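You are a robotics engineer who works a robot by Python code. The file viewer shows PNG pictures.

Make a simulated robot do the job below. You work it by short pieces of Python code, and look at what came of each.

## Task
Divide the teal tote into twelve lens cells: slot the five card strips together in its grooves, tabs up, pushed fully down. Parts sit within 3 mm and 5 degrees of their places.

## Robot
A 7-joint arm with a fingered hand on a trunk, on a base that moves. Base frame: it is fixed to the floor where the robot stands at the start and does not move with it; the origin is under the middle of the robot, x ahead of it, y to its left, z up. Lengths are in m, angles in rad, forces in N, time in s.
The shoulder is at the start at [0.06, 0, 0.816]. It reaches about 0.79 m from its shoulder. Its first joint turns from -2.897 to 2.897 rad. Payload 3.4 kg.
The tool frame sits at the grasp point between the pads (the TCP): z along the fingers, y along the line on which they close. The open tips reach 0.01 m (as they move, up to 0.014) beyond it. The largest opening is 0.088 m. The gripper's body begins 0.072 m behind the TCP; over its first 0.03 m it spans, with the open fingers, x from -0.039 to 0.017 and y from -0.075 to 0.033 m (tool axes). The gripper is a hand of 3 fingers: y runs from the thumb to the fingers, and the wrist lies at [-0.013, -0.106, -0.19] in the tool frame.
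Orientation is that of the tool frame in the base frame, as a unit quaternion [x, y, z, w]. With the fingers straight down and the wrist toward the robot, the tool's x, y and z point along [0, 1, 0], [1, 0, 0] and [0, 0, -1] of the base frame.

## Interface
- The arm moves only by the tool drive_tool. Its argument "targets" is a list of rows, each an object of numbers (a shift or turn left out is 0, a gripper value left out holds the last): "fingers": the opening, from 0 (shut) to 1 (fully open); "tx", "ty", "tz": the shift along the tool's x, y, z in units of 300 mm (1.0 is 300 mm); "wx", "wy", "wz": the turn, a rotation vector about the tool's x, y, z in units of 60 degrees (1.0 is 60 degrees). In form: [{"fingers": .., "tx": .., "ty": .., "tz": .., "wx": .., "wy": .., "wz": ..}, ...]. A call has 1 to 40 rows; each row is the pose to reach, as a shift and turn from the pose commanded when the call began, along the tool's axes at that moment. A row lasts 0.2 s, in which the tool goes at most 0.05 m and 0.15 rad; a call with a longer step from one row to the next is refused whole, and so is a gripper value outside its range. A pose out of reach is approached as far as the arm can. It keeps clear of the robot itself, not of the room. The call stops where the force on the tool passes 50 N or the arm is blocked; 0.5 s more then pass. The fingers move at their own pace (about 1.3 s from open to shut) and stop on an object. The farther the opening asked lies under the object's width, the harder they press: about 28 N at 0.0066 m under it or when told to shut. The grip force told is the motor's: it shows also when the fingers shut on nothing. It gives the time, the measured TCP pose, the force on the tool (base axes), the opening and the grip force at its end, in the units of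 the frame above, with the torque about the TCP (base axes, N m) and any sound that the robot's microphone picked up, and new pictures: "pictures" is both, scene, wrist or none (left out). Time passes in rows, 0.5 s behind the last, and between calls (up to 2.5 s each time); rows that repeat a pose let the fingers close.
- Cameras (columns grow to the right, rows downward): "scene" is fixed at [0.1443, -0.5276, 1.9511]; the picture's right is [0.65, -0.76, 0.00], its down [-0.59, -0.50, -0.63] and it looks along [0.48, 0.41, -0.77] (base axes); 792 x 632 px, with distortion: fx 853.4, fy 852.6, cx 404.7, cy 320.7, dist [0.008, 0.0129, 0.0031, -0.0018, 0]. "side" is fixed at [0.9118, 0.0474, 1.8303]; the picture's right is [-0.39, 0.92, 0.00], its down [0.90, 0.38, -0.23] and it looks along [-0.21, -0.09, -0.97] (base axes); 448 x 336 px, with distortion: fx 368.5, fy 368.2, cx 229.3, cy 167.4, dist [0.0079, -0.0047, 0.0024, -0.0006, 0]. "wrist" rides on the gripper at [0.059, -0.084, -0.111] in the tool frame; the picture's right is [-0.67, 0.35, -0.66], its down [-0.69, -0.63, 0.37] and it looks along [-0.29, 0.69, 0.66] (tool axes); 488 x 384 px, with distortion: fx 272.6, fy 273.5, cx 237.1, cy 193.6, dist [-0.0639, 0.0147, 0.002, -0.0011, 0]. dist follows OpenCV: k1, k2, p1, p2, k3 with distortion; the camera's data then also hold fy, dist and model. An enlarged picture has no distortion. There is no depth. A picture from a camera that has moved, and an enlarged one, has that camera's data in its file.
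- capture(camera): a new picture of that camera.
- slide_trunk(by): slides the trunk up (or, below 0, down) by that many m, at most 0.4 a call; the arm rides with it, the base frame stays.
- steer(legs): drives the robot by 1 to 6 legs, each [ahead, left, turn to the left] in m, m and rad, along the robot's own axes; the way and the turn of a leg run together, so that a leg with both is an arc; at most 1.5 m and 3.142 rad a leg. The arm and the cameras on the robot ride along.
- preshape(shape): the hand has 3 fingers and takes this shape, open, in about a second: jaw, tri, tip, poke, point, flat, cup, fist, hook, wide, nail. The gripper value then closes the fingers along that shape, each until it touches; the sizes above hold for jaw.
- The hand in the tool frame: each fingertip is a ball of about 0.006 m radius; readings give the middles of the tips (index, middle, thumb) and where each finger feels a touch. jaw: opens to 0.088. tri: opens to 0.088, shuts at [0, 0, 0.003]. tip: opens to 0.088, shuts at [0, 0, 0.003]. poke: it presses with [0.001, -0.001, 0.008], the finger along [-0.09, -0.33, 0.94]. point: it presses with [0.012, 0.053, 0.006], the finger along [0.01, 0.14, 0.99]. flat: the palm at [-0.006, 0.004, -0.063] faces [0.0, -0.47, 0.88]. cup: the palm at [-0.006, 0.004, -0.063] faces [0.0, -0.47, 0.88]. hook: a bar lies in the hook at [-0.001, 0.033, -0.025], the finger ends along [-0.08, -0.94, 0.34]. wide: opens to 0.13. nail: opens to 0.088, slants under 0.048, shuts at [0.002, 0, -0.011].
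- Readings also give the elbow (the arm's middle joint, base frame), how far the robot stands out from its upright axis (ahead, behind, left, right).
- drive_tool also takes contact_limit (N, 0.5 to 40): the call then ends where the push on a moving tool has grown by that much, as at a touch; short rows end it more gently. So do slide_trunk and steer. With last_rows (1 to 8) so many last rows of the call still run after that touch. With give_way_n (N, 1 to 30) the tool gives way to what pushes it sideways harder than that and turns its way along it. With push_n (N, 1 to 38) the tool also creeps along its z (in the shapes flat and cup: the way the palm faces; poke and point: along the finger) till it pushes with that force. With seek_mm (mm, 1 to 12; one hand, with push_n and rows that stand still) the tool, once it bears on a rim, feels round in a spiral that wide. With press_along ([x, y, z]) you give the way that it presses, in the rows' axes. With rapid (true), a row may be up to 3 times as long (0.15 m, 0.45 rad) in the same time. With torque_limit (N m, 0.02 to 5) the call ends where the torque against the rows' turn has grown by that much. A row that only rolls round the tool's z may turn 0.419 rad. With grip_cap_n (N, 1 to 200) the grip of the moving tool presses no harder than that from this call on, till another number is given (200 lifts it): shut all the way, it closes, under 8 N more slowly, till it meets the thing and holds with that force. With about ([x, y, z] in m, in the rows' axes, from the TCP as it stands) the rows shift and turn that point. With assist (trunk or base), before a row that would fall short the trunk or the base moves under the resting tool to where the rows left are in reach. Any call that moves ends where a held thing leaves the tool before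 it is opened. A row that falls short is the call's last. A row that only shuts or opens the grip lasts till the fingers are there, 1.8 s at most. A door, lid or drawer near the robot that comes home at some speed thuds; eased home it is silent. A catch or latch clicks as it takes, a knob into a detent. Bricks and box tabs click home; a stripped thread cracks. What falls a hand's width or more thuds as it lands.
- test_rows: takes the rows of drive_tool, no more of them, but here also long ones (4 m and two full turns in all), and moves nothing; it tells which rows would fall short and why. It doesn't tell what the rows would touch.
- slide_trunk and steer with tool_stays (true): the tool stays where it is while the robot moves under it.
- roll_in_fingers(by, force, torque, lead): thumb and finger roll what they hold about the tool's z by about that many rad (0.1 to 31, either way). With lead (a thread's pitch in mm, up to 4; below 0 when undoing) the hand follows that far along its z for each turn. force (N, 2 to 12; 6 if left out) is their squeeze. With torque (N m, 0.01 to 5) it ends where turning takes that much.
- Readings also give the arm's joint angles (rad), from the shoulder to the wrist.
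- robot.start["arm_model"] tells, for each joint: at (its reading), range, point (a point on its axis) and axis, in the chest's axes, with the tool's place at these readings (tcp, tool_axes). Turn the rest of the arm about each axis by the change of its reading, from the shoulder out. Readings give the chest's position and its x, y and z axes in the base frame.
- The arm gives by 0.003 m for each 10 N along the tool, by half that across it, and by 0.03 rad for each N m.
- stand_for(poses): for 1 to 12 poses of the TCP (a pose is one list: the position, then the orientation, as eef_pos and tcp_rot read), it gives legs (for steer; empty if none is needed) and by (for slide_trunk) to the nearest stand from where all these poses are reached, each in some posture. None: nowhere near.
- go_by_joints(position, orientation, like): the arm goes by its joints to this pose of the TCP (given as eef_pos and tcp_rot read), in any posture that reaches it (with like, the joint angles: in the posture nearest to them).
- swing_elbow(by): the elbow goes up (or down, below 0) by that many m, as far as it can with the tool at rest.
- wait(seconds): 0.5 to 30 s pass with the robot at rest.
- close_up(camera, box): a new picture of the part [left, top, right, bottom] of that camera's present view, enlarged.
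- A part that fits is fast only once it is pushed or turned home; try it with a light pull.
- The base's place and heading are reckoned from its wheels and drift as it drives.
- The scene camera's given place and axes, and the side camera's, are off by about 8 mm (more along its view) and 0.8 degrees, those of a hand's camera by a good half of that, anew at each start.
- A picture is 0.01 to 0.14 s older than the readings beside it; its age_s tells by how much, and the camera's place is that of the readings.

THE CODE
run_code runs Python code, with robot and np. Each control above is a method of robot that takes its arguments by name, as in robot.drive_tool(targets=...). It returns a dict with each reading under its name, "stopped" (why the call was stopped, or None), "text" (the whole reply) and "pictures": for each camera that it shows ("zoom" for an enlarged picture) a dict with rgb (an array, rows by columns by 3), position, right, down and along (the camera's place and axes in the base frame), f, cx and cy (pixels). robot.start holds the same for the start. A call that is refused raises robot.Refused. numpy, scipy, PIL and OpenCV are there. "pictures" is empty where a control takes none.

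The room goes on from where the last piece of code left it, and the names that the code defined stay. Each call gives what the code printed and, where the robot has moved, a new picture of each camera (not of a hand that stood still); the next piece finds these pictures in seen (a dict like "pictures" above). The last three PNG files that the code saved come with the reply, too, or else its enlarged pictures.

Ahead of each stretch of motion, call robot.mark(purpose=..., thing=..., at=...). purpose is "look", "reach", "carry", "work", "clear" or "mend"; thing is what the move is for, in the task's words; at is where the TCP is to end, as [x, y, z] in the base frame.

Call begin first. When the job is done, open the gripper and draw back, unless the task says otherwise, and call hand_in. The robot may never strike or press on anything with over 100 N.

Request:
begin()

```text
The code runs in /workdir/runs/start0.
time_s: 0.0
eef_pos: [0.4597, -0.0671, 1.1095]
tcp_rot: [0.707, 0.707, 0.0, 0.0]
force: [-0.2, -0.1, 0.1]
ft_torque: [0.02, 0.0, 0.03]
gripper_width: 0.0873
gripper_force: 0.1
shape: jaw
fingertips: [[0.0051, 0.0491, 0.0012], [-0.0089, 0.0499, 0.0037], [0.0002, -0.0494, 0.0007]]
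joint angles: [0.215, 0.312, -0.11, 0.464, 0.222, 1.738, -0.201]
elbow: [0.1667, -0.0255, 1.0555]
trunk travel left (down, up): [-0.289, 0.301]
robot x, y, heading: [0.0012, 0.003, 0.004]
stands out: [0.524, 0.245, 0.24, 0.236]
chest position: [-0.0004, 0.0002, 0.8156]
chest axes: [[1.0, 0.0, 0.0003], [0.0, 1.0, -0.0004], [-0.0003, 0.0004, 1.0]]
at 0 s; pictures: scene, wrist, side
```

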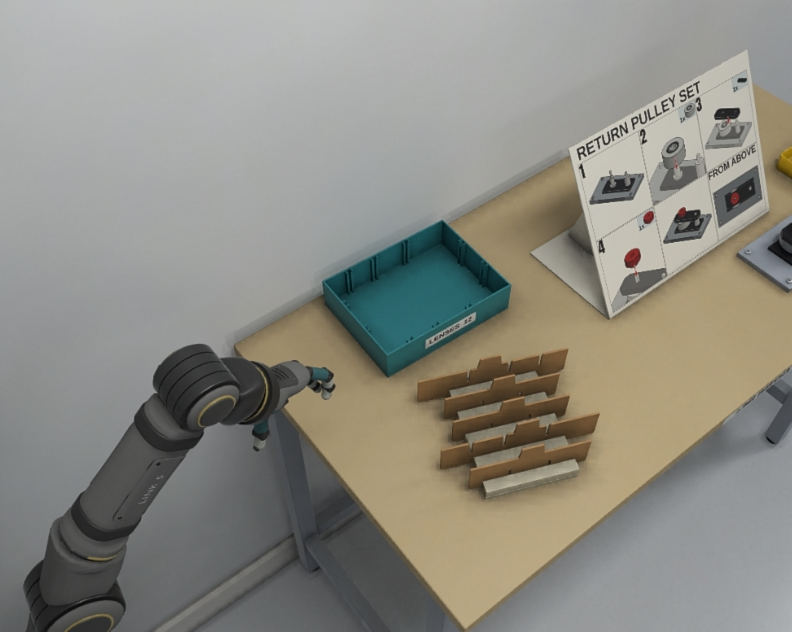

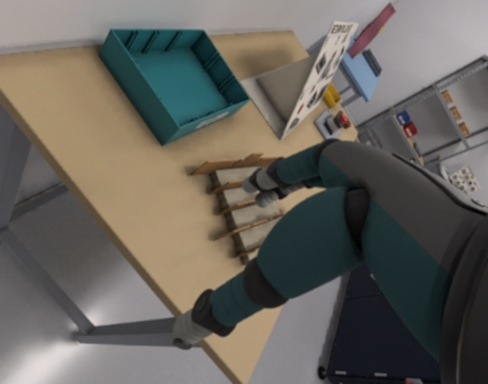

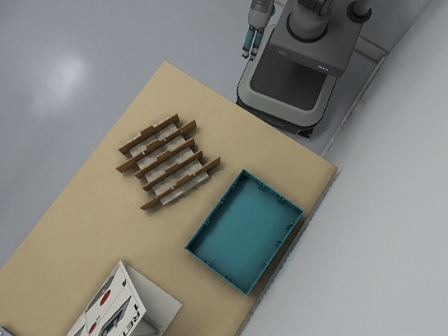

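```python
print(robot.start.keys())
for k,v in robot.start.items():
    if k!='pictures': print(k, v)
for c,p in robot.start['pictures'].items():
    print(c,{k:(v if k!='rgb' else v.shape) for k,v in p.items()})
from PIL import Image
z=robot.close_up(camera='scene',box=[400,330,620,510])
print(z.keys()); print({k:(v if k!='rgb' else v.shape) for k,v in z['pictures']['zoom'].items()})
Z1=z['pictures']['zoom']
Image.fromarray(Z1['rgb']).save('z1.png')
z=robot.close_up(camera='scene',box=[310,210,530,390])
Z2=z['pictures']['zoom']
Image.fromarray(Z2['rgb']).save('z2.png')
z=robot.close_up(camera='side',box=[100,100,240,220])
Z3=z['pictures']['zoom']
Image.fromarray(Z3['rgb']).save('z3.png')
```

```text
dict_keys(['stopped', 'text', 'time_s', 'eef_pos', 'tcp_rot', 'force', 'ft_torque', 'gripper_width', 'gripper_force', 'shape', 'fingertips', 'joint angles', 'elbow', 'trunk travel left (down, up)', 'robot x, y, heading', 'stands out', 'chest position', 'chest axes', 'pictures', 'arm_model'])
stopped None
text time_s: 0.0
eef_pos: [0.4597, -0.0671, 1.1095]
tcp_rot: [0.707, 0.707, 0.0, 0.0]
force: [-0.2, -0.1, 0.1]
ft_torque: [0.02, 0.0, 0.03]
gripper_width: 0.0873
gripper_force: 0.1
shape: jaw
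fingertips: [[0.0051, 0.0491, 0.0012], [-0.0089, 0.0499, 0.0037], [0.0002, -0.0494, 0.0007]]
joint angles: [0.215, 0.312, -0.11, 0.464, 0.222, 1.738, -0.201]
elbow: [0.1667, -0.0255, 1.0555]
trunk travel left (down, up): [-0.289, 0.301]
robot x, y, heading: [0.0012, 0.003, 0.004]
stands out: [0.524, 0.245, 0.24, 0.236]
chest position: [-0.0004, 0.0002, 0.8156]
chest axes: [[1.0, 0.0, 0.0003], [0.0, 1.0, -0.0004], [-0.0003, 0.0004, 1.0]]
time_s 0.0
eef_pos [0.4597, -0.0671, 1.1095]
tcp_rot [0.707, 0.707, 0.0, 0.0]
force [-0.2, -0.1, 0.1]
ft_torque [0.02, 0.0, 0.03]
gripper_width 0.0873
gripper_force 0.1
shape jaw
fingertips [[0.0051, 0.0491, 0.0012], [-0.0089, 0.0499, 0.0037], [0.0002, -0.0494, 0.0007]]
joint angles [0.215, 0.312, -0.11, 0.464, 0.222, 1.738, -0.201]
elbow [0.1667, -0.0255, 1.0555]
trunk travel left (down, up) [-0.289, 0.301]
robot x, y, heading [0.0012, 0.003, 0.004]
stands out [0.524, 0.245, 0.24, 0.236]
chest position [-0.0004, 0.0002, 0.8156]
chest axes [[1.0, 0.0, 0.0003], [0.0, 1.0, -0.0004], [-0.0003, 0.0004, 1.0]]
arm_model {'at': [0.21485, 0.31241, -0.11048, 0.46373, 0.22113, 1.73817, -0.20141], 'range': [[-2.86234, 2.86234], [-1.46608, 2.05949], [-2.56563, 2.56563], [0.03491, 2.56563], [-2.86234, 2.86234], [-2.00713, 2.00713], [-3.00197, 3.00197]], 'point': [[0.0602, -0.0003, -0.1532], [0.0603, -0.0003, 0.0003], [0.0838, -0.0055, 0.0747], [0.1694, -0.0281, 0.2376], [0.2132, -0.0392, 0.3325], [0.3551, -0.0809, 0.4834], [0.3972, -0.0809, 0.4274]], 'axis': [[-0.0003, 0.0004, -1.0], [0.2132, 0.977, 0.0003], [0.3006, -0.0659, 0.9515], [0.3145, 0.9487, -0.0336], [0.6717, -0.1973, 0.7141], [0.1597, 0.9798, 0.1205], [0.6015, 0.0002, -0.7989]], 'slides': [False, False, False, False, False, False, False], 'tcp': [0.4609, -0.0682, 0.2935], 'tool_axes': [[-0.0001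, 1.0, 0.0002], [1.0, 0.0001, -0.0004], [-0.0004, 0.0002, -1.0]]}
scene {'position': array([ 0.1443, -0.5276,  1.9511]), 'right': array([ 0.6492, -0.7606,  0.    ]), 'down': array([-0.5878, -0.5016, -0.6347]), 'along': array([ 0.4828,  0.4121, -0.7727]), 'f': 853.4, 'cx': 404.7, 'cy': 320.7, 'fy': 852.6, 'dist': array([ 0.008 ,  0.0129,  0.0031, -0.0018,  0.    ]), 'model': 'radial', 'age_s': 0.108, 'rgb': (632, 792, 3)}
wrist {'position': array([ 0.3768, -0.0083,  1.2216]), 'right': array([ 0.3487, -0.6693,  0.6561]), 'down': array([-0.6282, -0.6864, -0.3664]), 'along': array([ 0.6956, -0.2845, -0.6597]), 'f': 272.6, 'cx': 237.1, 'cy': 193.6, 'fy': 273.5, 'dist': array([-0.0639,  0.0147,  0.002 , -0.0011,  0.    ]), 'model': 'radial', 'age_s': 0.118, 'rgb': (384, 488, 3)}
side {'position': array([0.9118, 0.0474, 1.8303]), 'right': array([-0.3863,  0.9224,  0.    ]), 'down': array([ 0.8977,  0.376 , -0.2296]), 'along': array([-0.2118, -0.0887, -0.9733]), 'f': 368.5, 'cx': 229.3, 'cy': 167.4, 'fy': 368.2, 'dist': array([ 0.0079, -0.0047,  0.0024, -0.0006,  0.    ]), 'model': 'radial', 'age_s': 0.112, 'rgb': (336, 448, 3)}
dict_keys(['stopped', 'text', '3.52 times; it has an f, cx and cy of its own', 'pictures'])
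{'position': array([ 0.1443, -0.5276,  1.9511]), 'right': array([ 0.6492, -0.7606,  0.    ]), 'down': array([-0.5878, -0.5016, -0.6347]), 'along': array([ 0.4828,  0.4121, -0.7727]), 'f': 3000.0, 'cx': 25.5, 'cy': -32.2, 'age_s': 0.108, 'rgb': (632, 792, 3)}
at 0 s; pictures: z1.png, z2.png, z3.png
```

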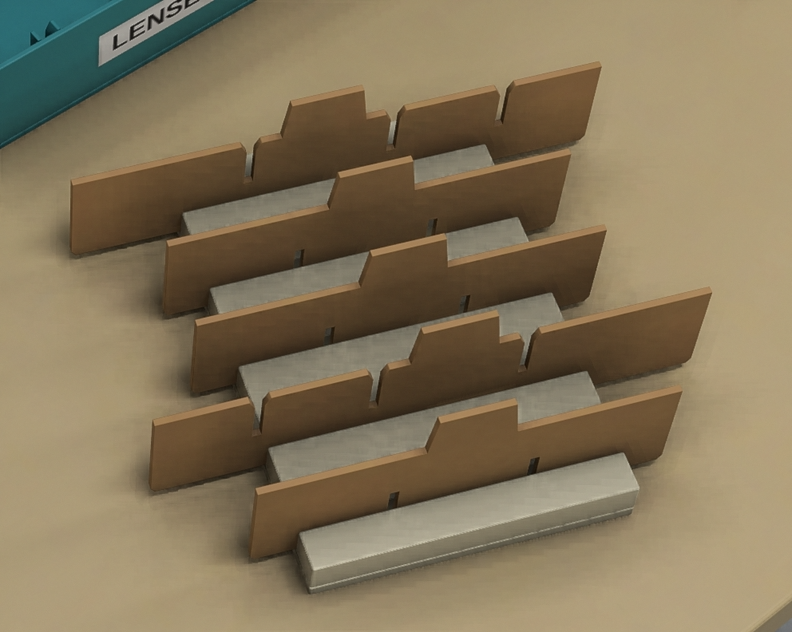

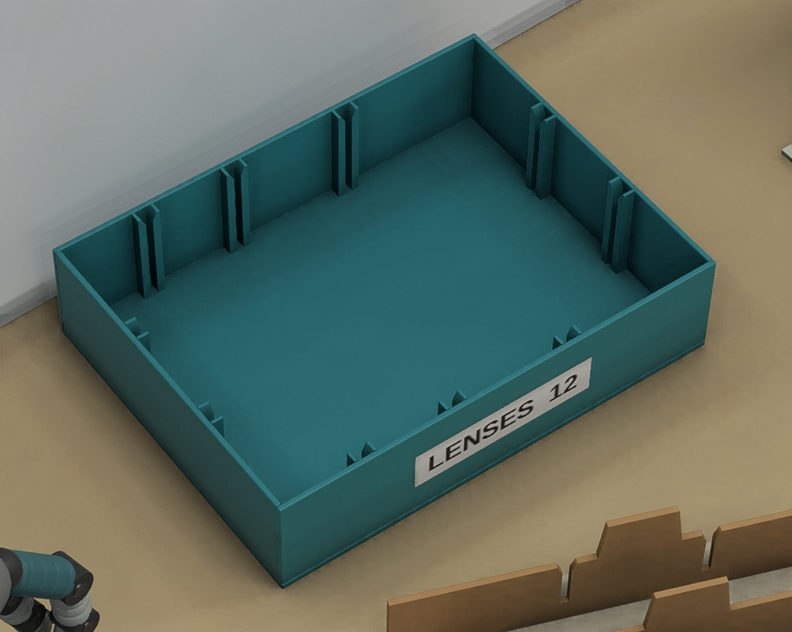

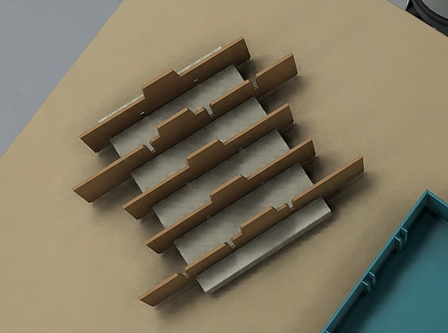

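```python
import pickle, cv2
from scipy.spatial.transform import Rotation as Rot
def zoom(cam,box,name,scale=1):
    z=robot.close_up(camera=cam,box=box)['pictures']['zoom']
    im=Image.fromarray(z['rgb'])
    if scale!=1: im=im.resize((im.width*scale,im.height*scale),Image.BICUBIC)
    im.save(name+'.png')
    print(name,z['f'],z['cx'],z['cy'],z['rgb'].shape)
    return z
S1=zoom('side',[105,105,230,215],'s1',2)
S2=zoom('side',[175,160,315,300],'s2',2)
W1=zoom('wrist',[90,20,260,150],'w1',2)
```

```text
s1 1114.1 410.5 188.9 (333, 448, 3)
s2 878.1 186.4 17.7 (333, 448, 3)
w1 752.0 422.6 502.3 (385, 488, 3)
at 0 s; pictures: s1.png, s2.png, w1.png
```

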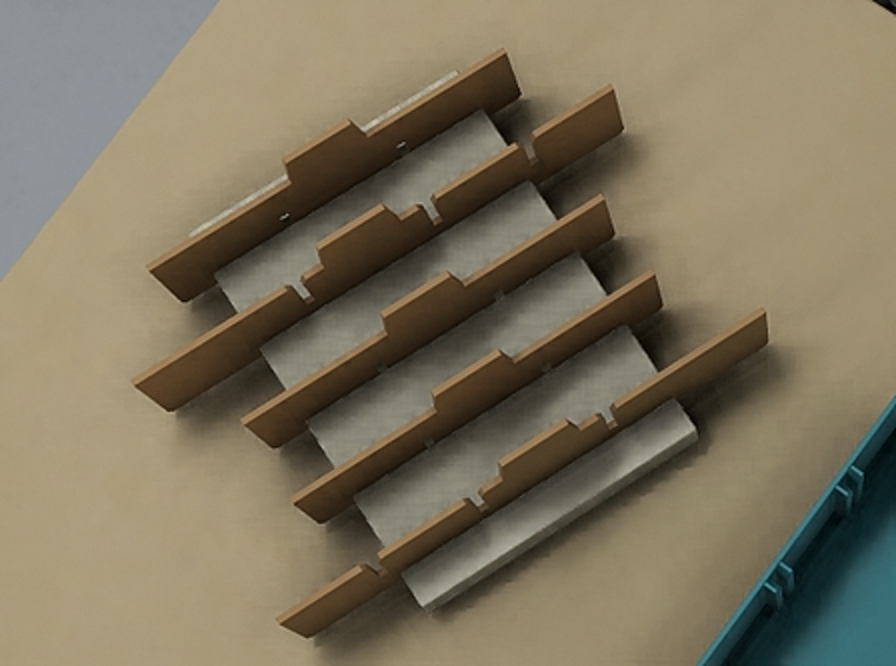

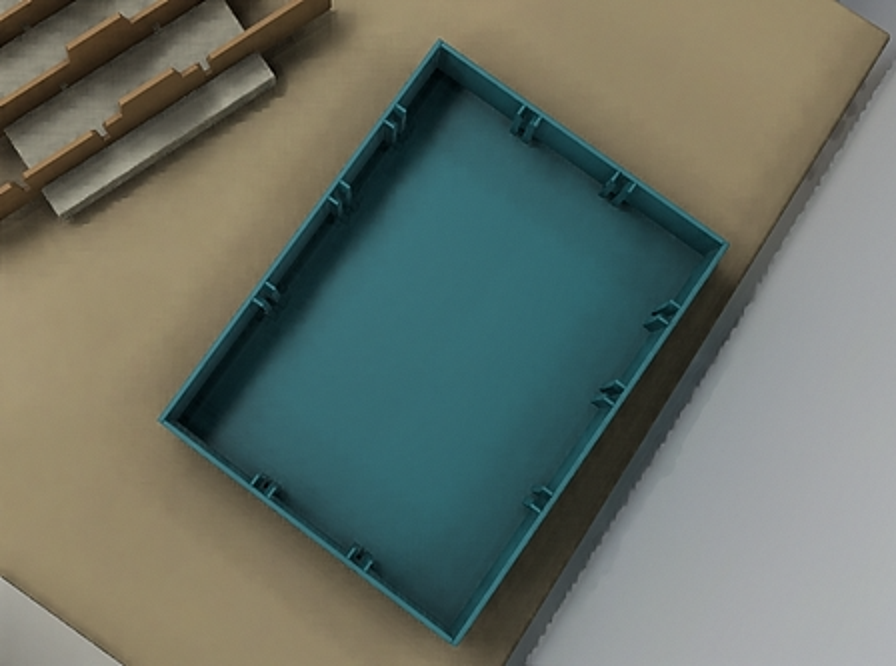

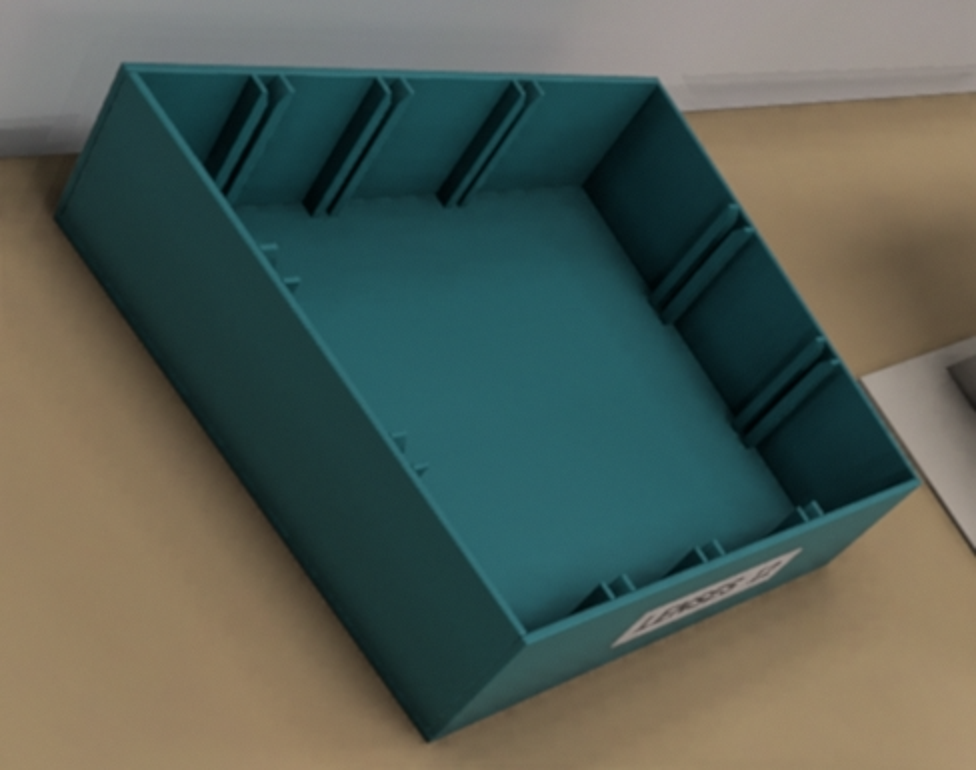

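```python
def camR(c): return np.array([c['right'],c['down'],c['along']])
def ray(c,uv):
    uv=np.array(uv,float)
    if 'dist' in c:
        K=np.array([[c['f'],0,c['cx']],[0,c['fy'],c['cy']],[0,0,1]])
        x=cv2.undistortPoints(uv.reshape(1,1,2),K,np.array(c['dist']))[0,0]
    else: x=np.array([(uv[0]-c['cx'])/c['f'],(uv[1]-c['cy'])/c['f']])
    d=camR(c).T@np.array([x[0],x[1],1]); return np.array(c['position']),d/np.linalg.norm(d)
def proj(c,P):
    P=np.atleast_2d(P); X=(P-c['position'])@camR(c).T
    x=X[:,0]/X[:,2]; y=X[:,1]/X[:,2]
    if 'dist' in c:
        k1,k2,p1,p2,k3=c['dist']; r2=x*x+y*y; s=1+k1*r2+k2*r2*r2
        x,y=x*s+2*p1*x*y+p2*(r2+2*x*x), y*s+p1*(r2+2*y*y)+2*p2*x*y
    return np.stack([c['f']*x+c['cx'],c.get('fy',c['f'])*y+c['cy']],1)
def tri(obs):
    A=np.zeros((3,3));b=np.zeros(3);rs=[]
    for c,uv in obs:
        o,d=ray(c,uv);M=np.eye(3)-np.outer(d,d);A+=M;b+=M@o;rs.append((o,M))
    P=np.linalg.solve(A,b)
    return P,[round(np.linalg.norm(M@(P-o))*1000,1) for o,M in rs]
def h(uv,s=2): return ((uv[0]+.5)/s-.5,(uv[1]+.5)/s-.5)
np.set_printoptions(precision=4,suppress=True,linewidth=160)
T={'A':[(54,251),(729,244),(123,63)],'B':[(475,34),(456,646),(659,77)],'C':[(715,263),(159,420),(919,483)],'D':[(281,508),(441,40),(526,642)]}
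for k,v in T.items():
    print(k,tri([(Z2,v[0]),(S2,h(v[1]))]),tri([(Z2,v[0]),(S2,h(v[1])),(W1,h(v[2]))]))
St={'1n':[(72,181),(765,310)],'1f':[(600,63),(277,620)],'2n':[(166,241),(653,272)],'2f':[(570,151),(292,501)],'3n':[(195,320),(603,196)],'3f':[(605,227),(242,421)],
'4n':[(153,421),(611,86)],'4f':[(710,289),(133,383)],'5n':[(256,489),(503,50)],'5f':[(682,388),(148,266)]}
for k,v in St.items(): print(k,tri([(Z1,v[0]),(S1,h(v[1]))]))
F1=zoom('scene',[235,345,367,460],'f1')
F2=zoom('side',[225,0,300,62],'f2',2)
```

```text
A (array([0.7513, 0.17  , 0.9387]), [np.float64(5.4), np.float64(5.4)]) (array([0.7505, 0.1754, 0.9265]), [np.float64(10.2), np.float64(4.5), np.float64(6.6)])
B (array([0.9852, 0.1142, 0.9378]), [np.float64(6.9), np.float64(6.9)]) (array([0.9884, 0.1191, 0.924 ]), [np.float64(10.7), np.float64(6.3), np.float64(5.5)])
C (array([ 0.9431, -0.0616,  0.9336]), [np.float64(5.9), np.float64(5.9)]) (array([ 0.9456, -0.059 ,  0.9211]), [np.float64(9.6), np.float64(5.7), np.float64(5.5)])
D (array([ 0.7088, -0.0048,  0.9366]), [np.float64(5.2), np.float64(5.2)]) (array([ 0.7079, -0.0014,  0.9249]), [np.float64(9.7), np.float64(4.8), np.float64(6.4)])
1n (array([ 0.702 , -0.0708,  0.9353]), [np.float64(4.6), np.float64(4.6)])
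1f (array([ 0.8966, -0.2024,  0.9326]), [np.float64(4.8), np.float64(4.8)])
2n (array([ 0.7044, -0.1198,  0.935 ]), [np.float64(3.9), np.float64(3.9)])
2f (array([ 0.8503, -0.2183,  0.9317]), [np.float64(4.8), np.float64(4.8)])
3n (array([ 0.6821, -0.1525,  0.9352]), [np.float64(3.8), np.float64(3.8)])
3f (array([ 0.8277, -0.2514,  0.932 ]), [np.float64(4.2), np.float64(4.2)])
4n (array([ 0.6356, -0.1691,  0.9348]), [np.float64(3.4), np.float64(3.4)])
4f (array([ 0.8305, -0.3004,  0.931 ]), [np.float64(4.0), np.float64(4.0)])
5n (array([ 0.6381, -0.2183,  0.9344]), [np.float64(3.1), np.float64(3.1)])
5f (array([ 0.7831, -0.3171,  0.9318]), [np.float64(4.1), np.float64(4.1)])
f1 4694.8 965.4 -133.4 (632, 792, 3)
f2 1971.9 45.9 898.1 (333, 448, 3)
at 0 s; pictures: f1.png, f2.png
```

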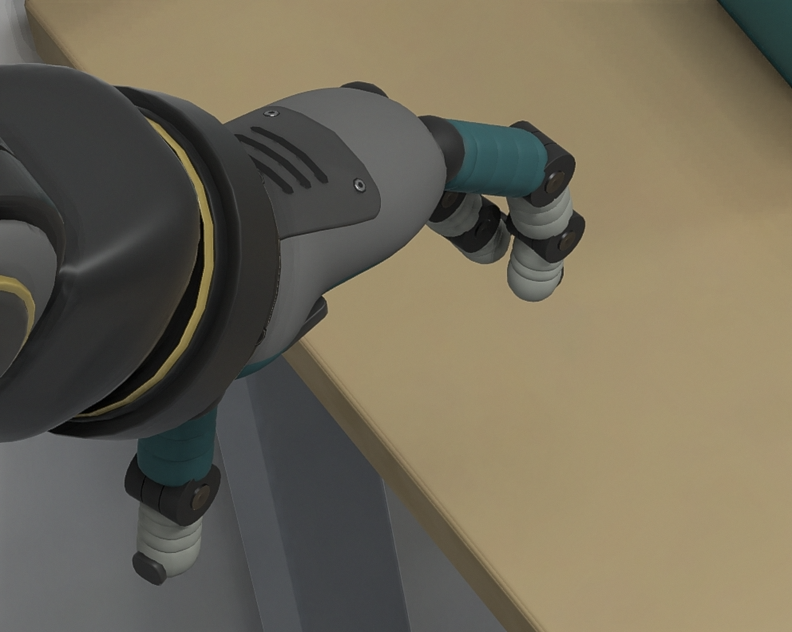

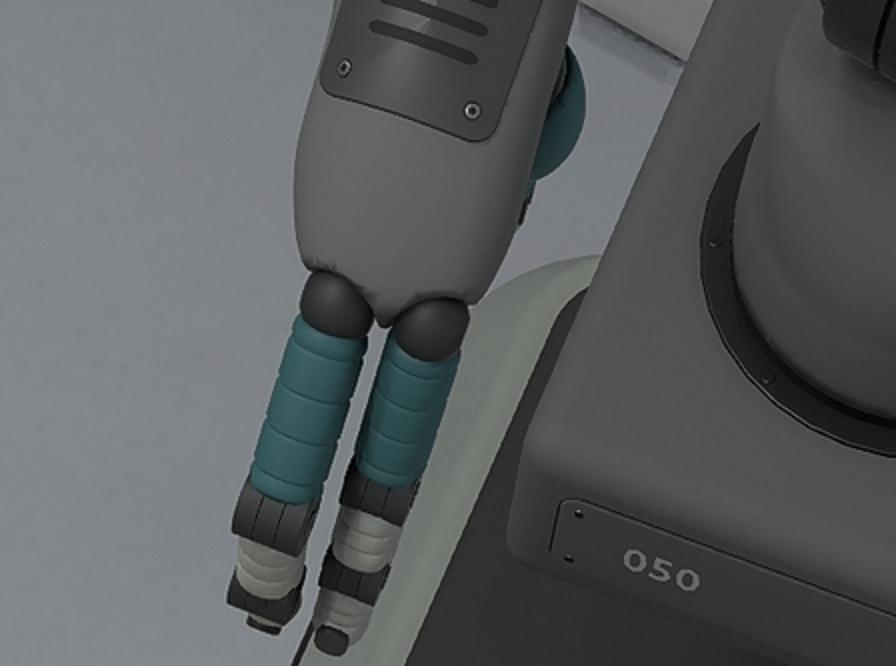

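```python
def zc(cam,P,w=None):
    c=robot.start['pictures'][cam]
    u,v=P
    W,H={'scene':(792,632),'side':(448,336),'wrist':(488,384)}[cam]
    k=w or 6
    return [u-W/k/2,v-H/k/2,u+W/k/2,v+H/k/2]
A1=zoom('scene',zc('scene',(478,410)),'a1',2)
A2=zoom('scene',zc('scene',(542,395)),'a2',2)
A3=zoom('scene',zc('scene',(535,455)),'a3',2)
```

```text
a1 5120.1 -44.1 -219.3 (632, 792, 3)
a2 5114.5 -427.4 -128.6 (632, 792, 3)
a3 5117.7 -385.6 -488.2 (632, 792, 3)
at 0 s; pictures: a1.png, a2.png, a3.png
```

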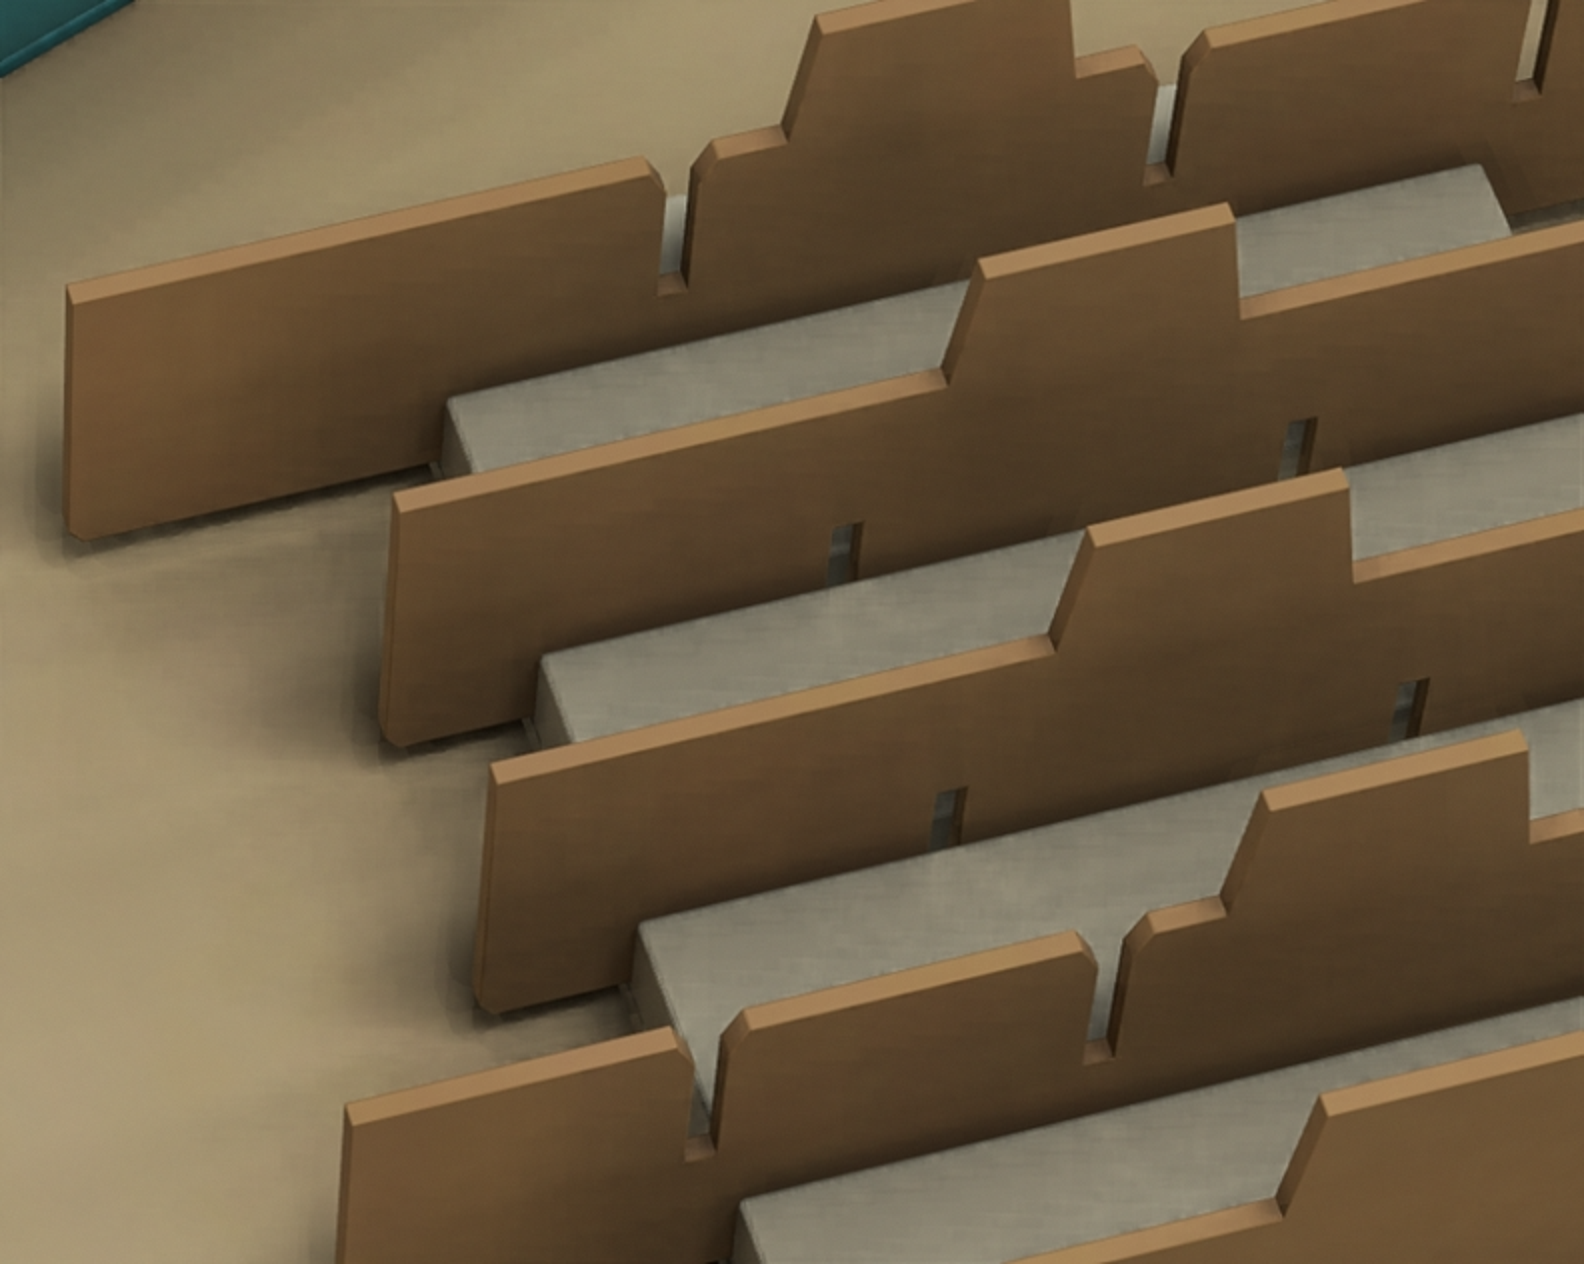

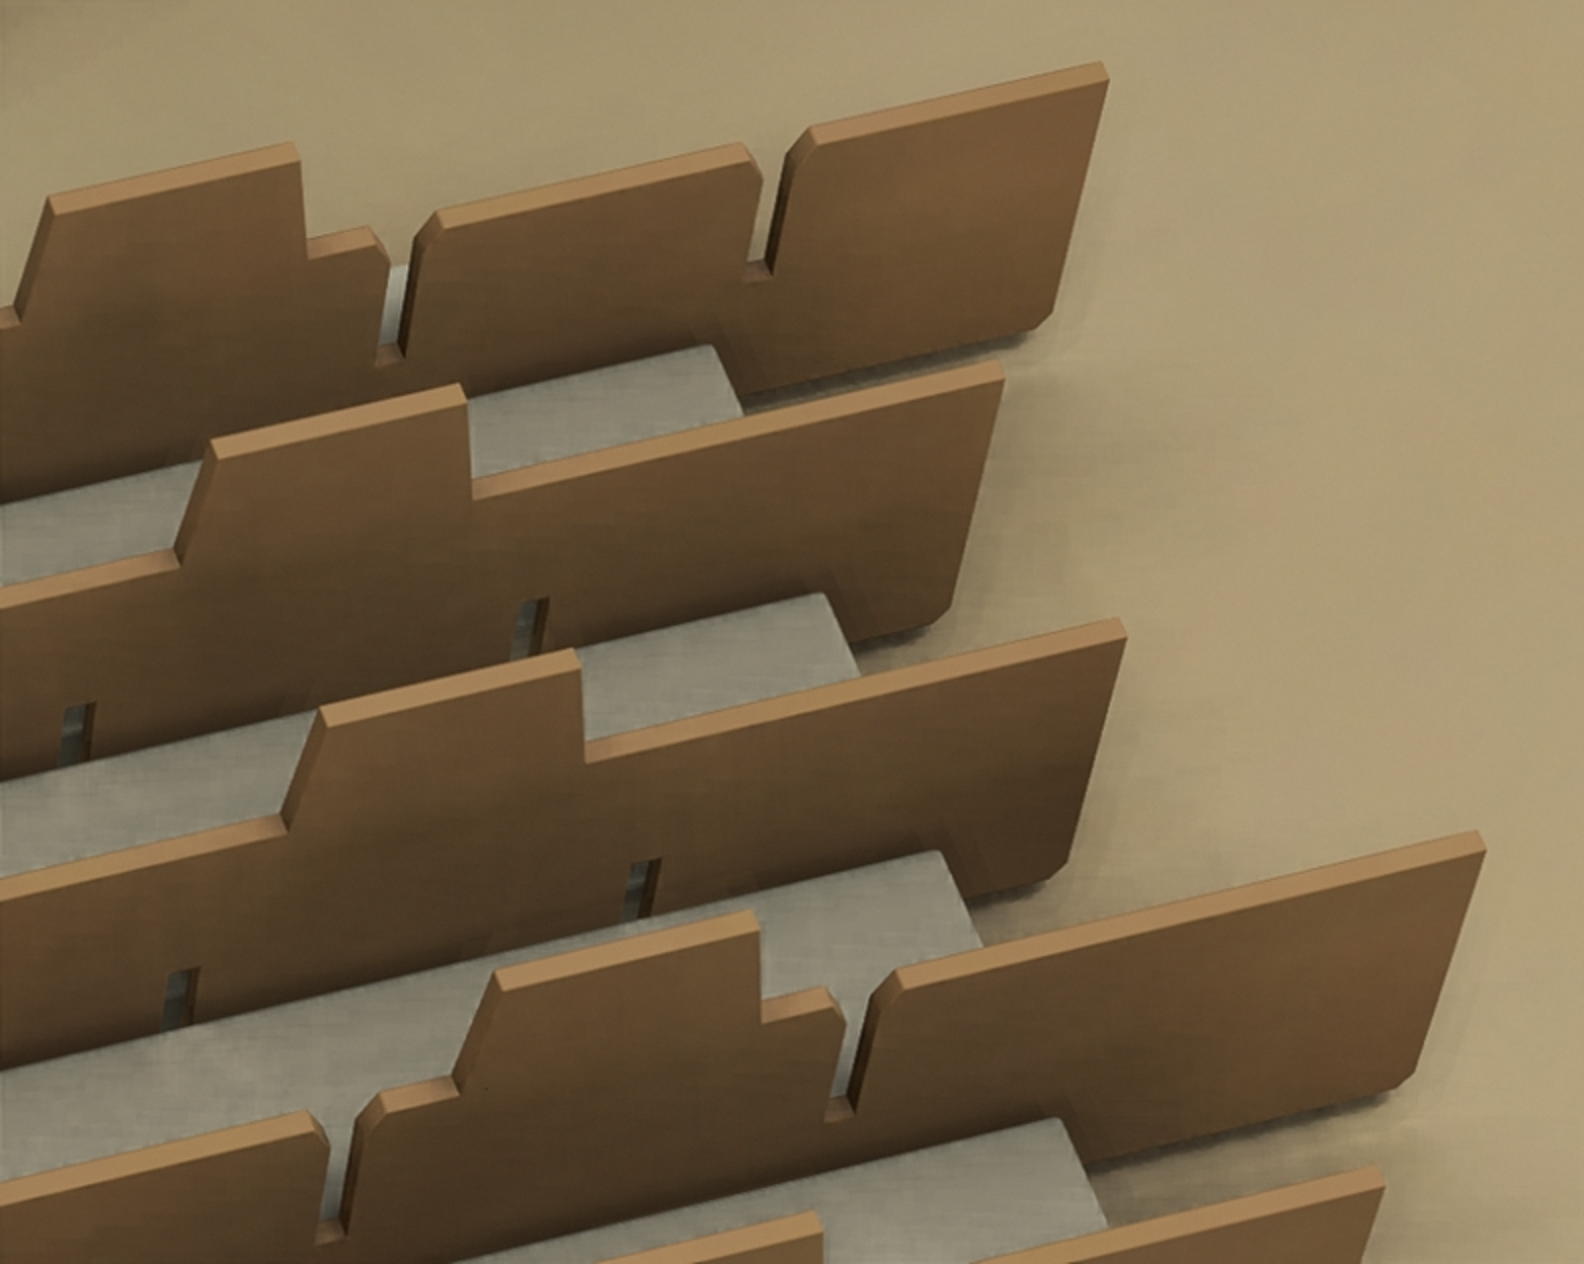

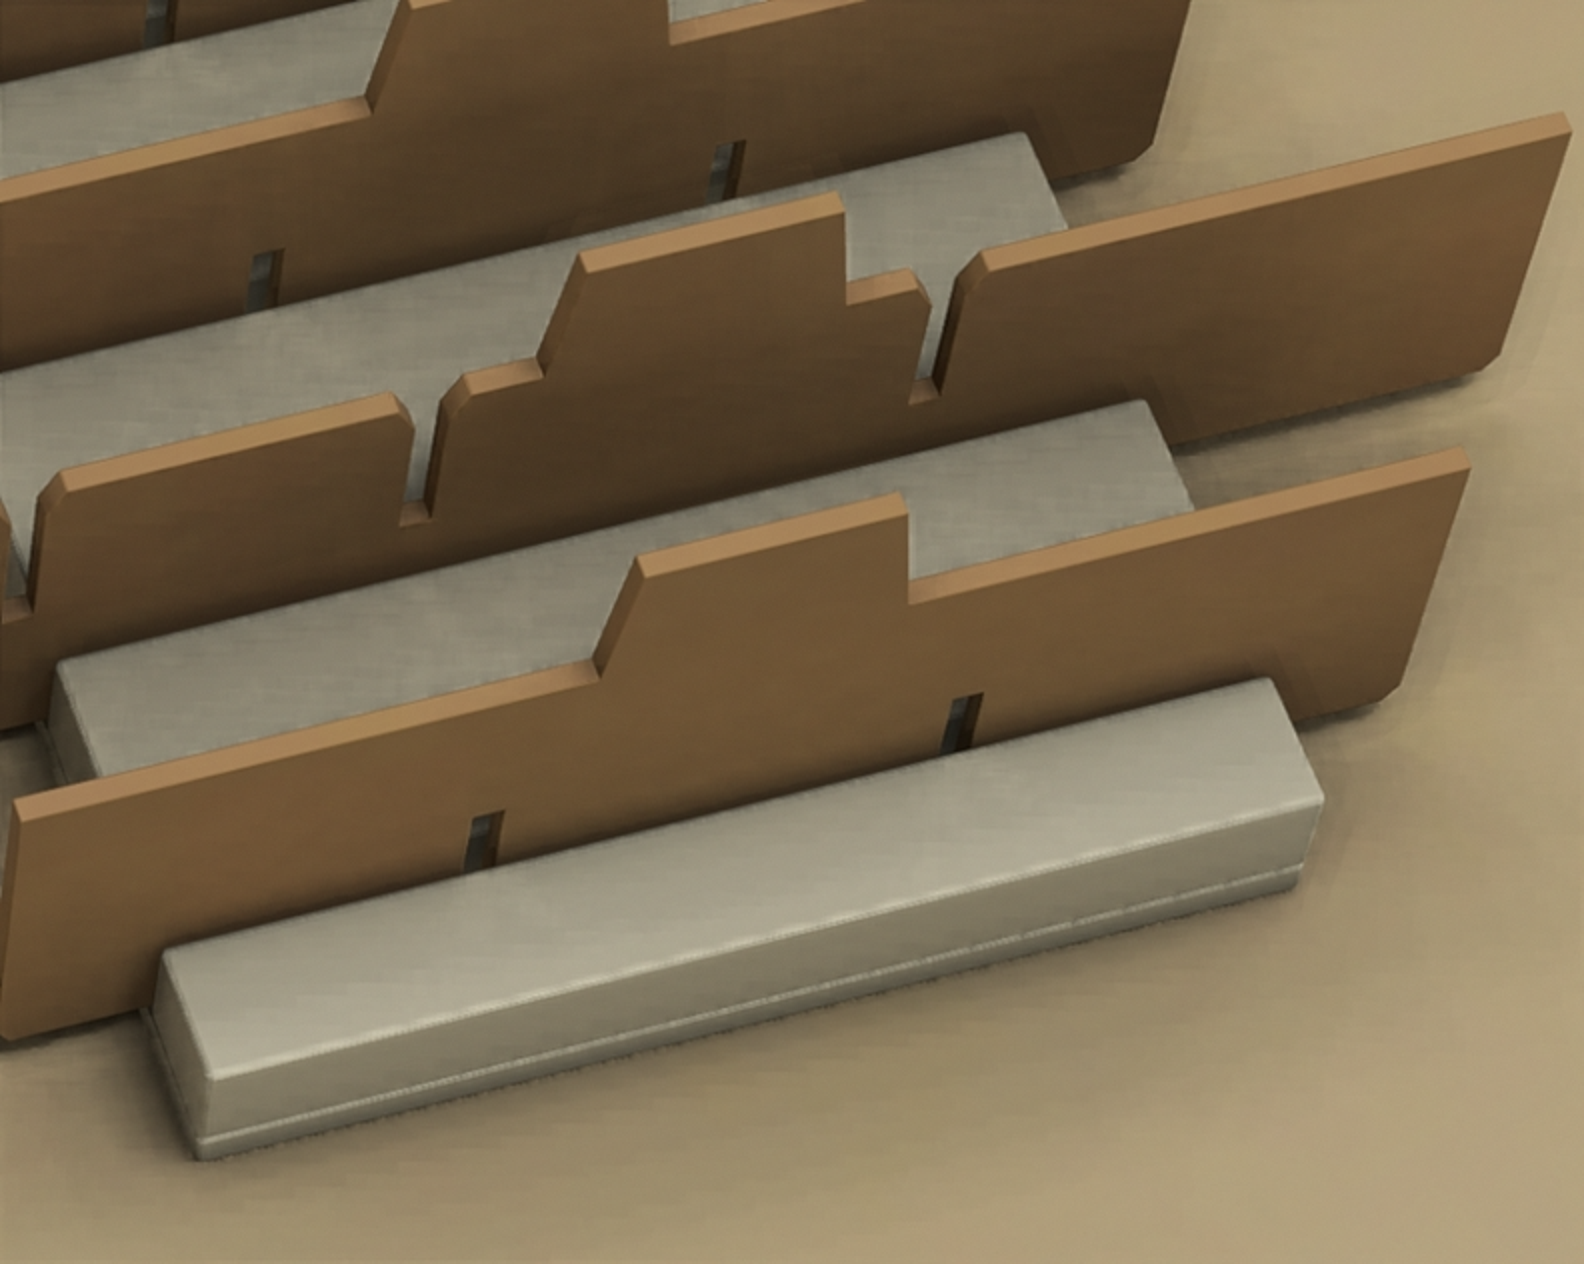

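```python
B1=zoom('scene',zc('scene',(382,285)),'b1',2)
B2=zoom('scene',zc('scene',(452,268)),'b2',2)
B3=zoom('scene',zc('scene',(425,332)),'b3',2)
```

```text
b1 5108.2 531.6 530.2 (632, 792, 3)
b2 5104.2 112.4 632.2 (632, 792, 3)
b3 5112.1 274.0 248.6 (632, 792, 3)
at 0 s; pictures: b1.png, b2.png, b3.png
```

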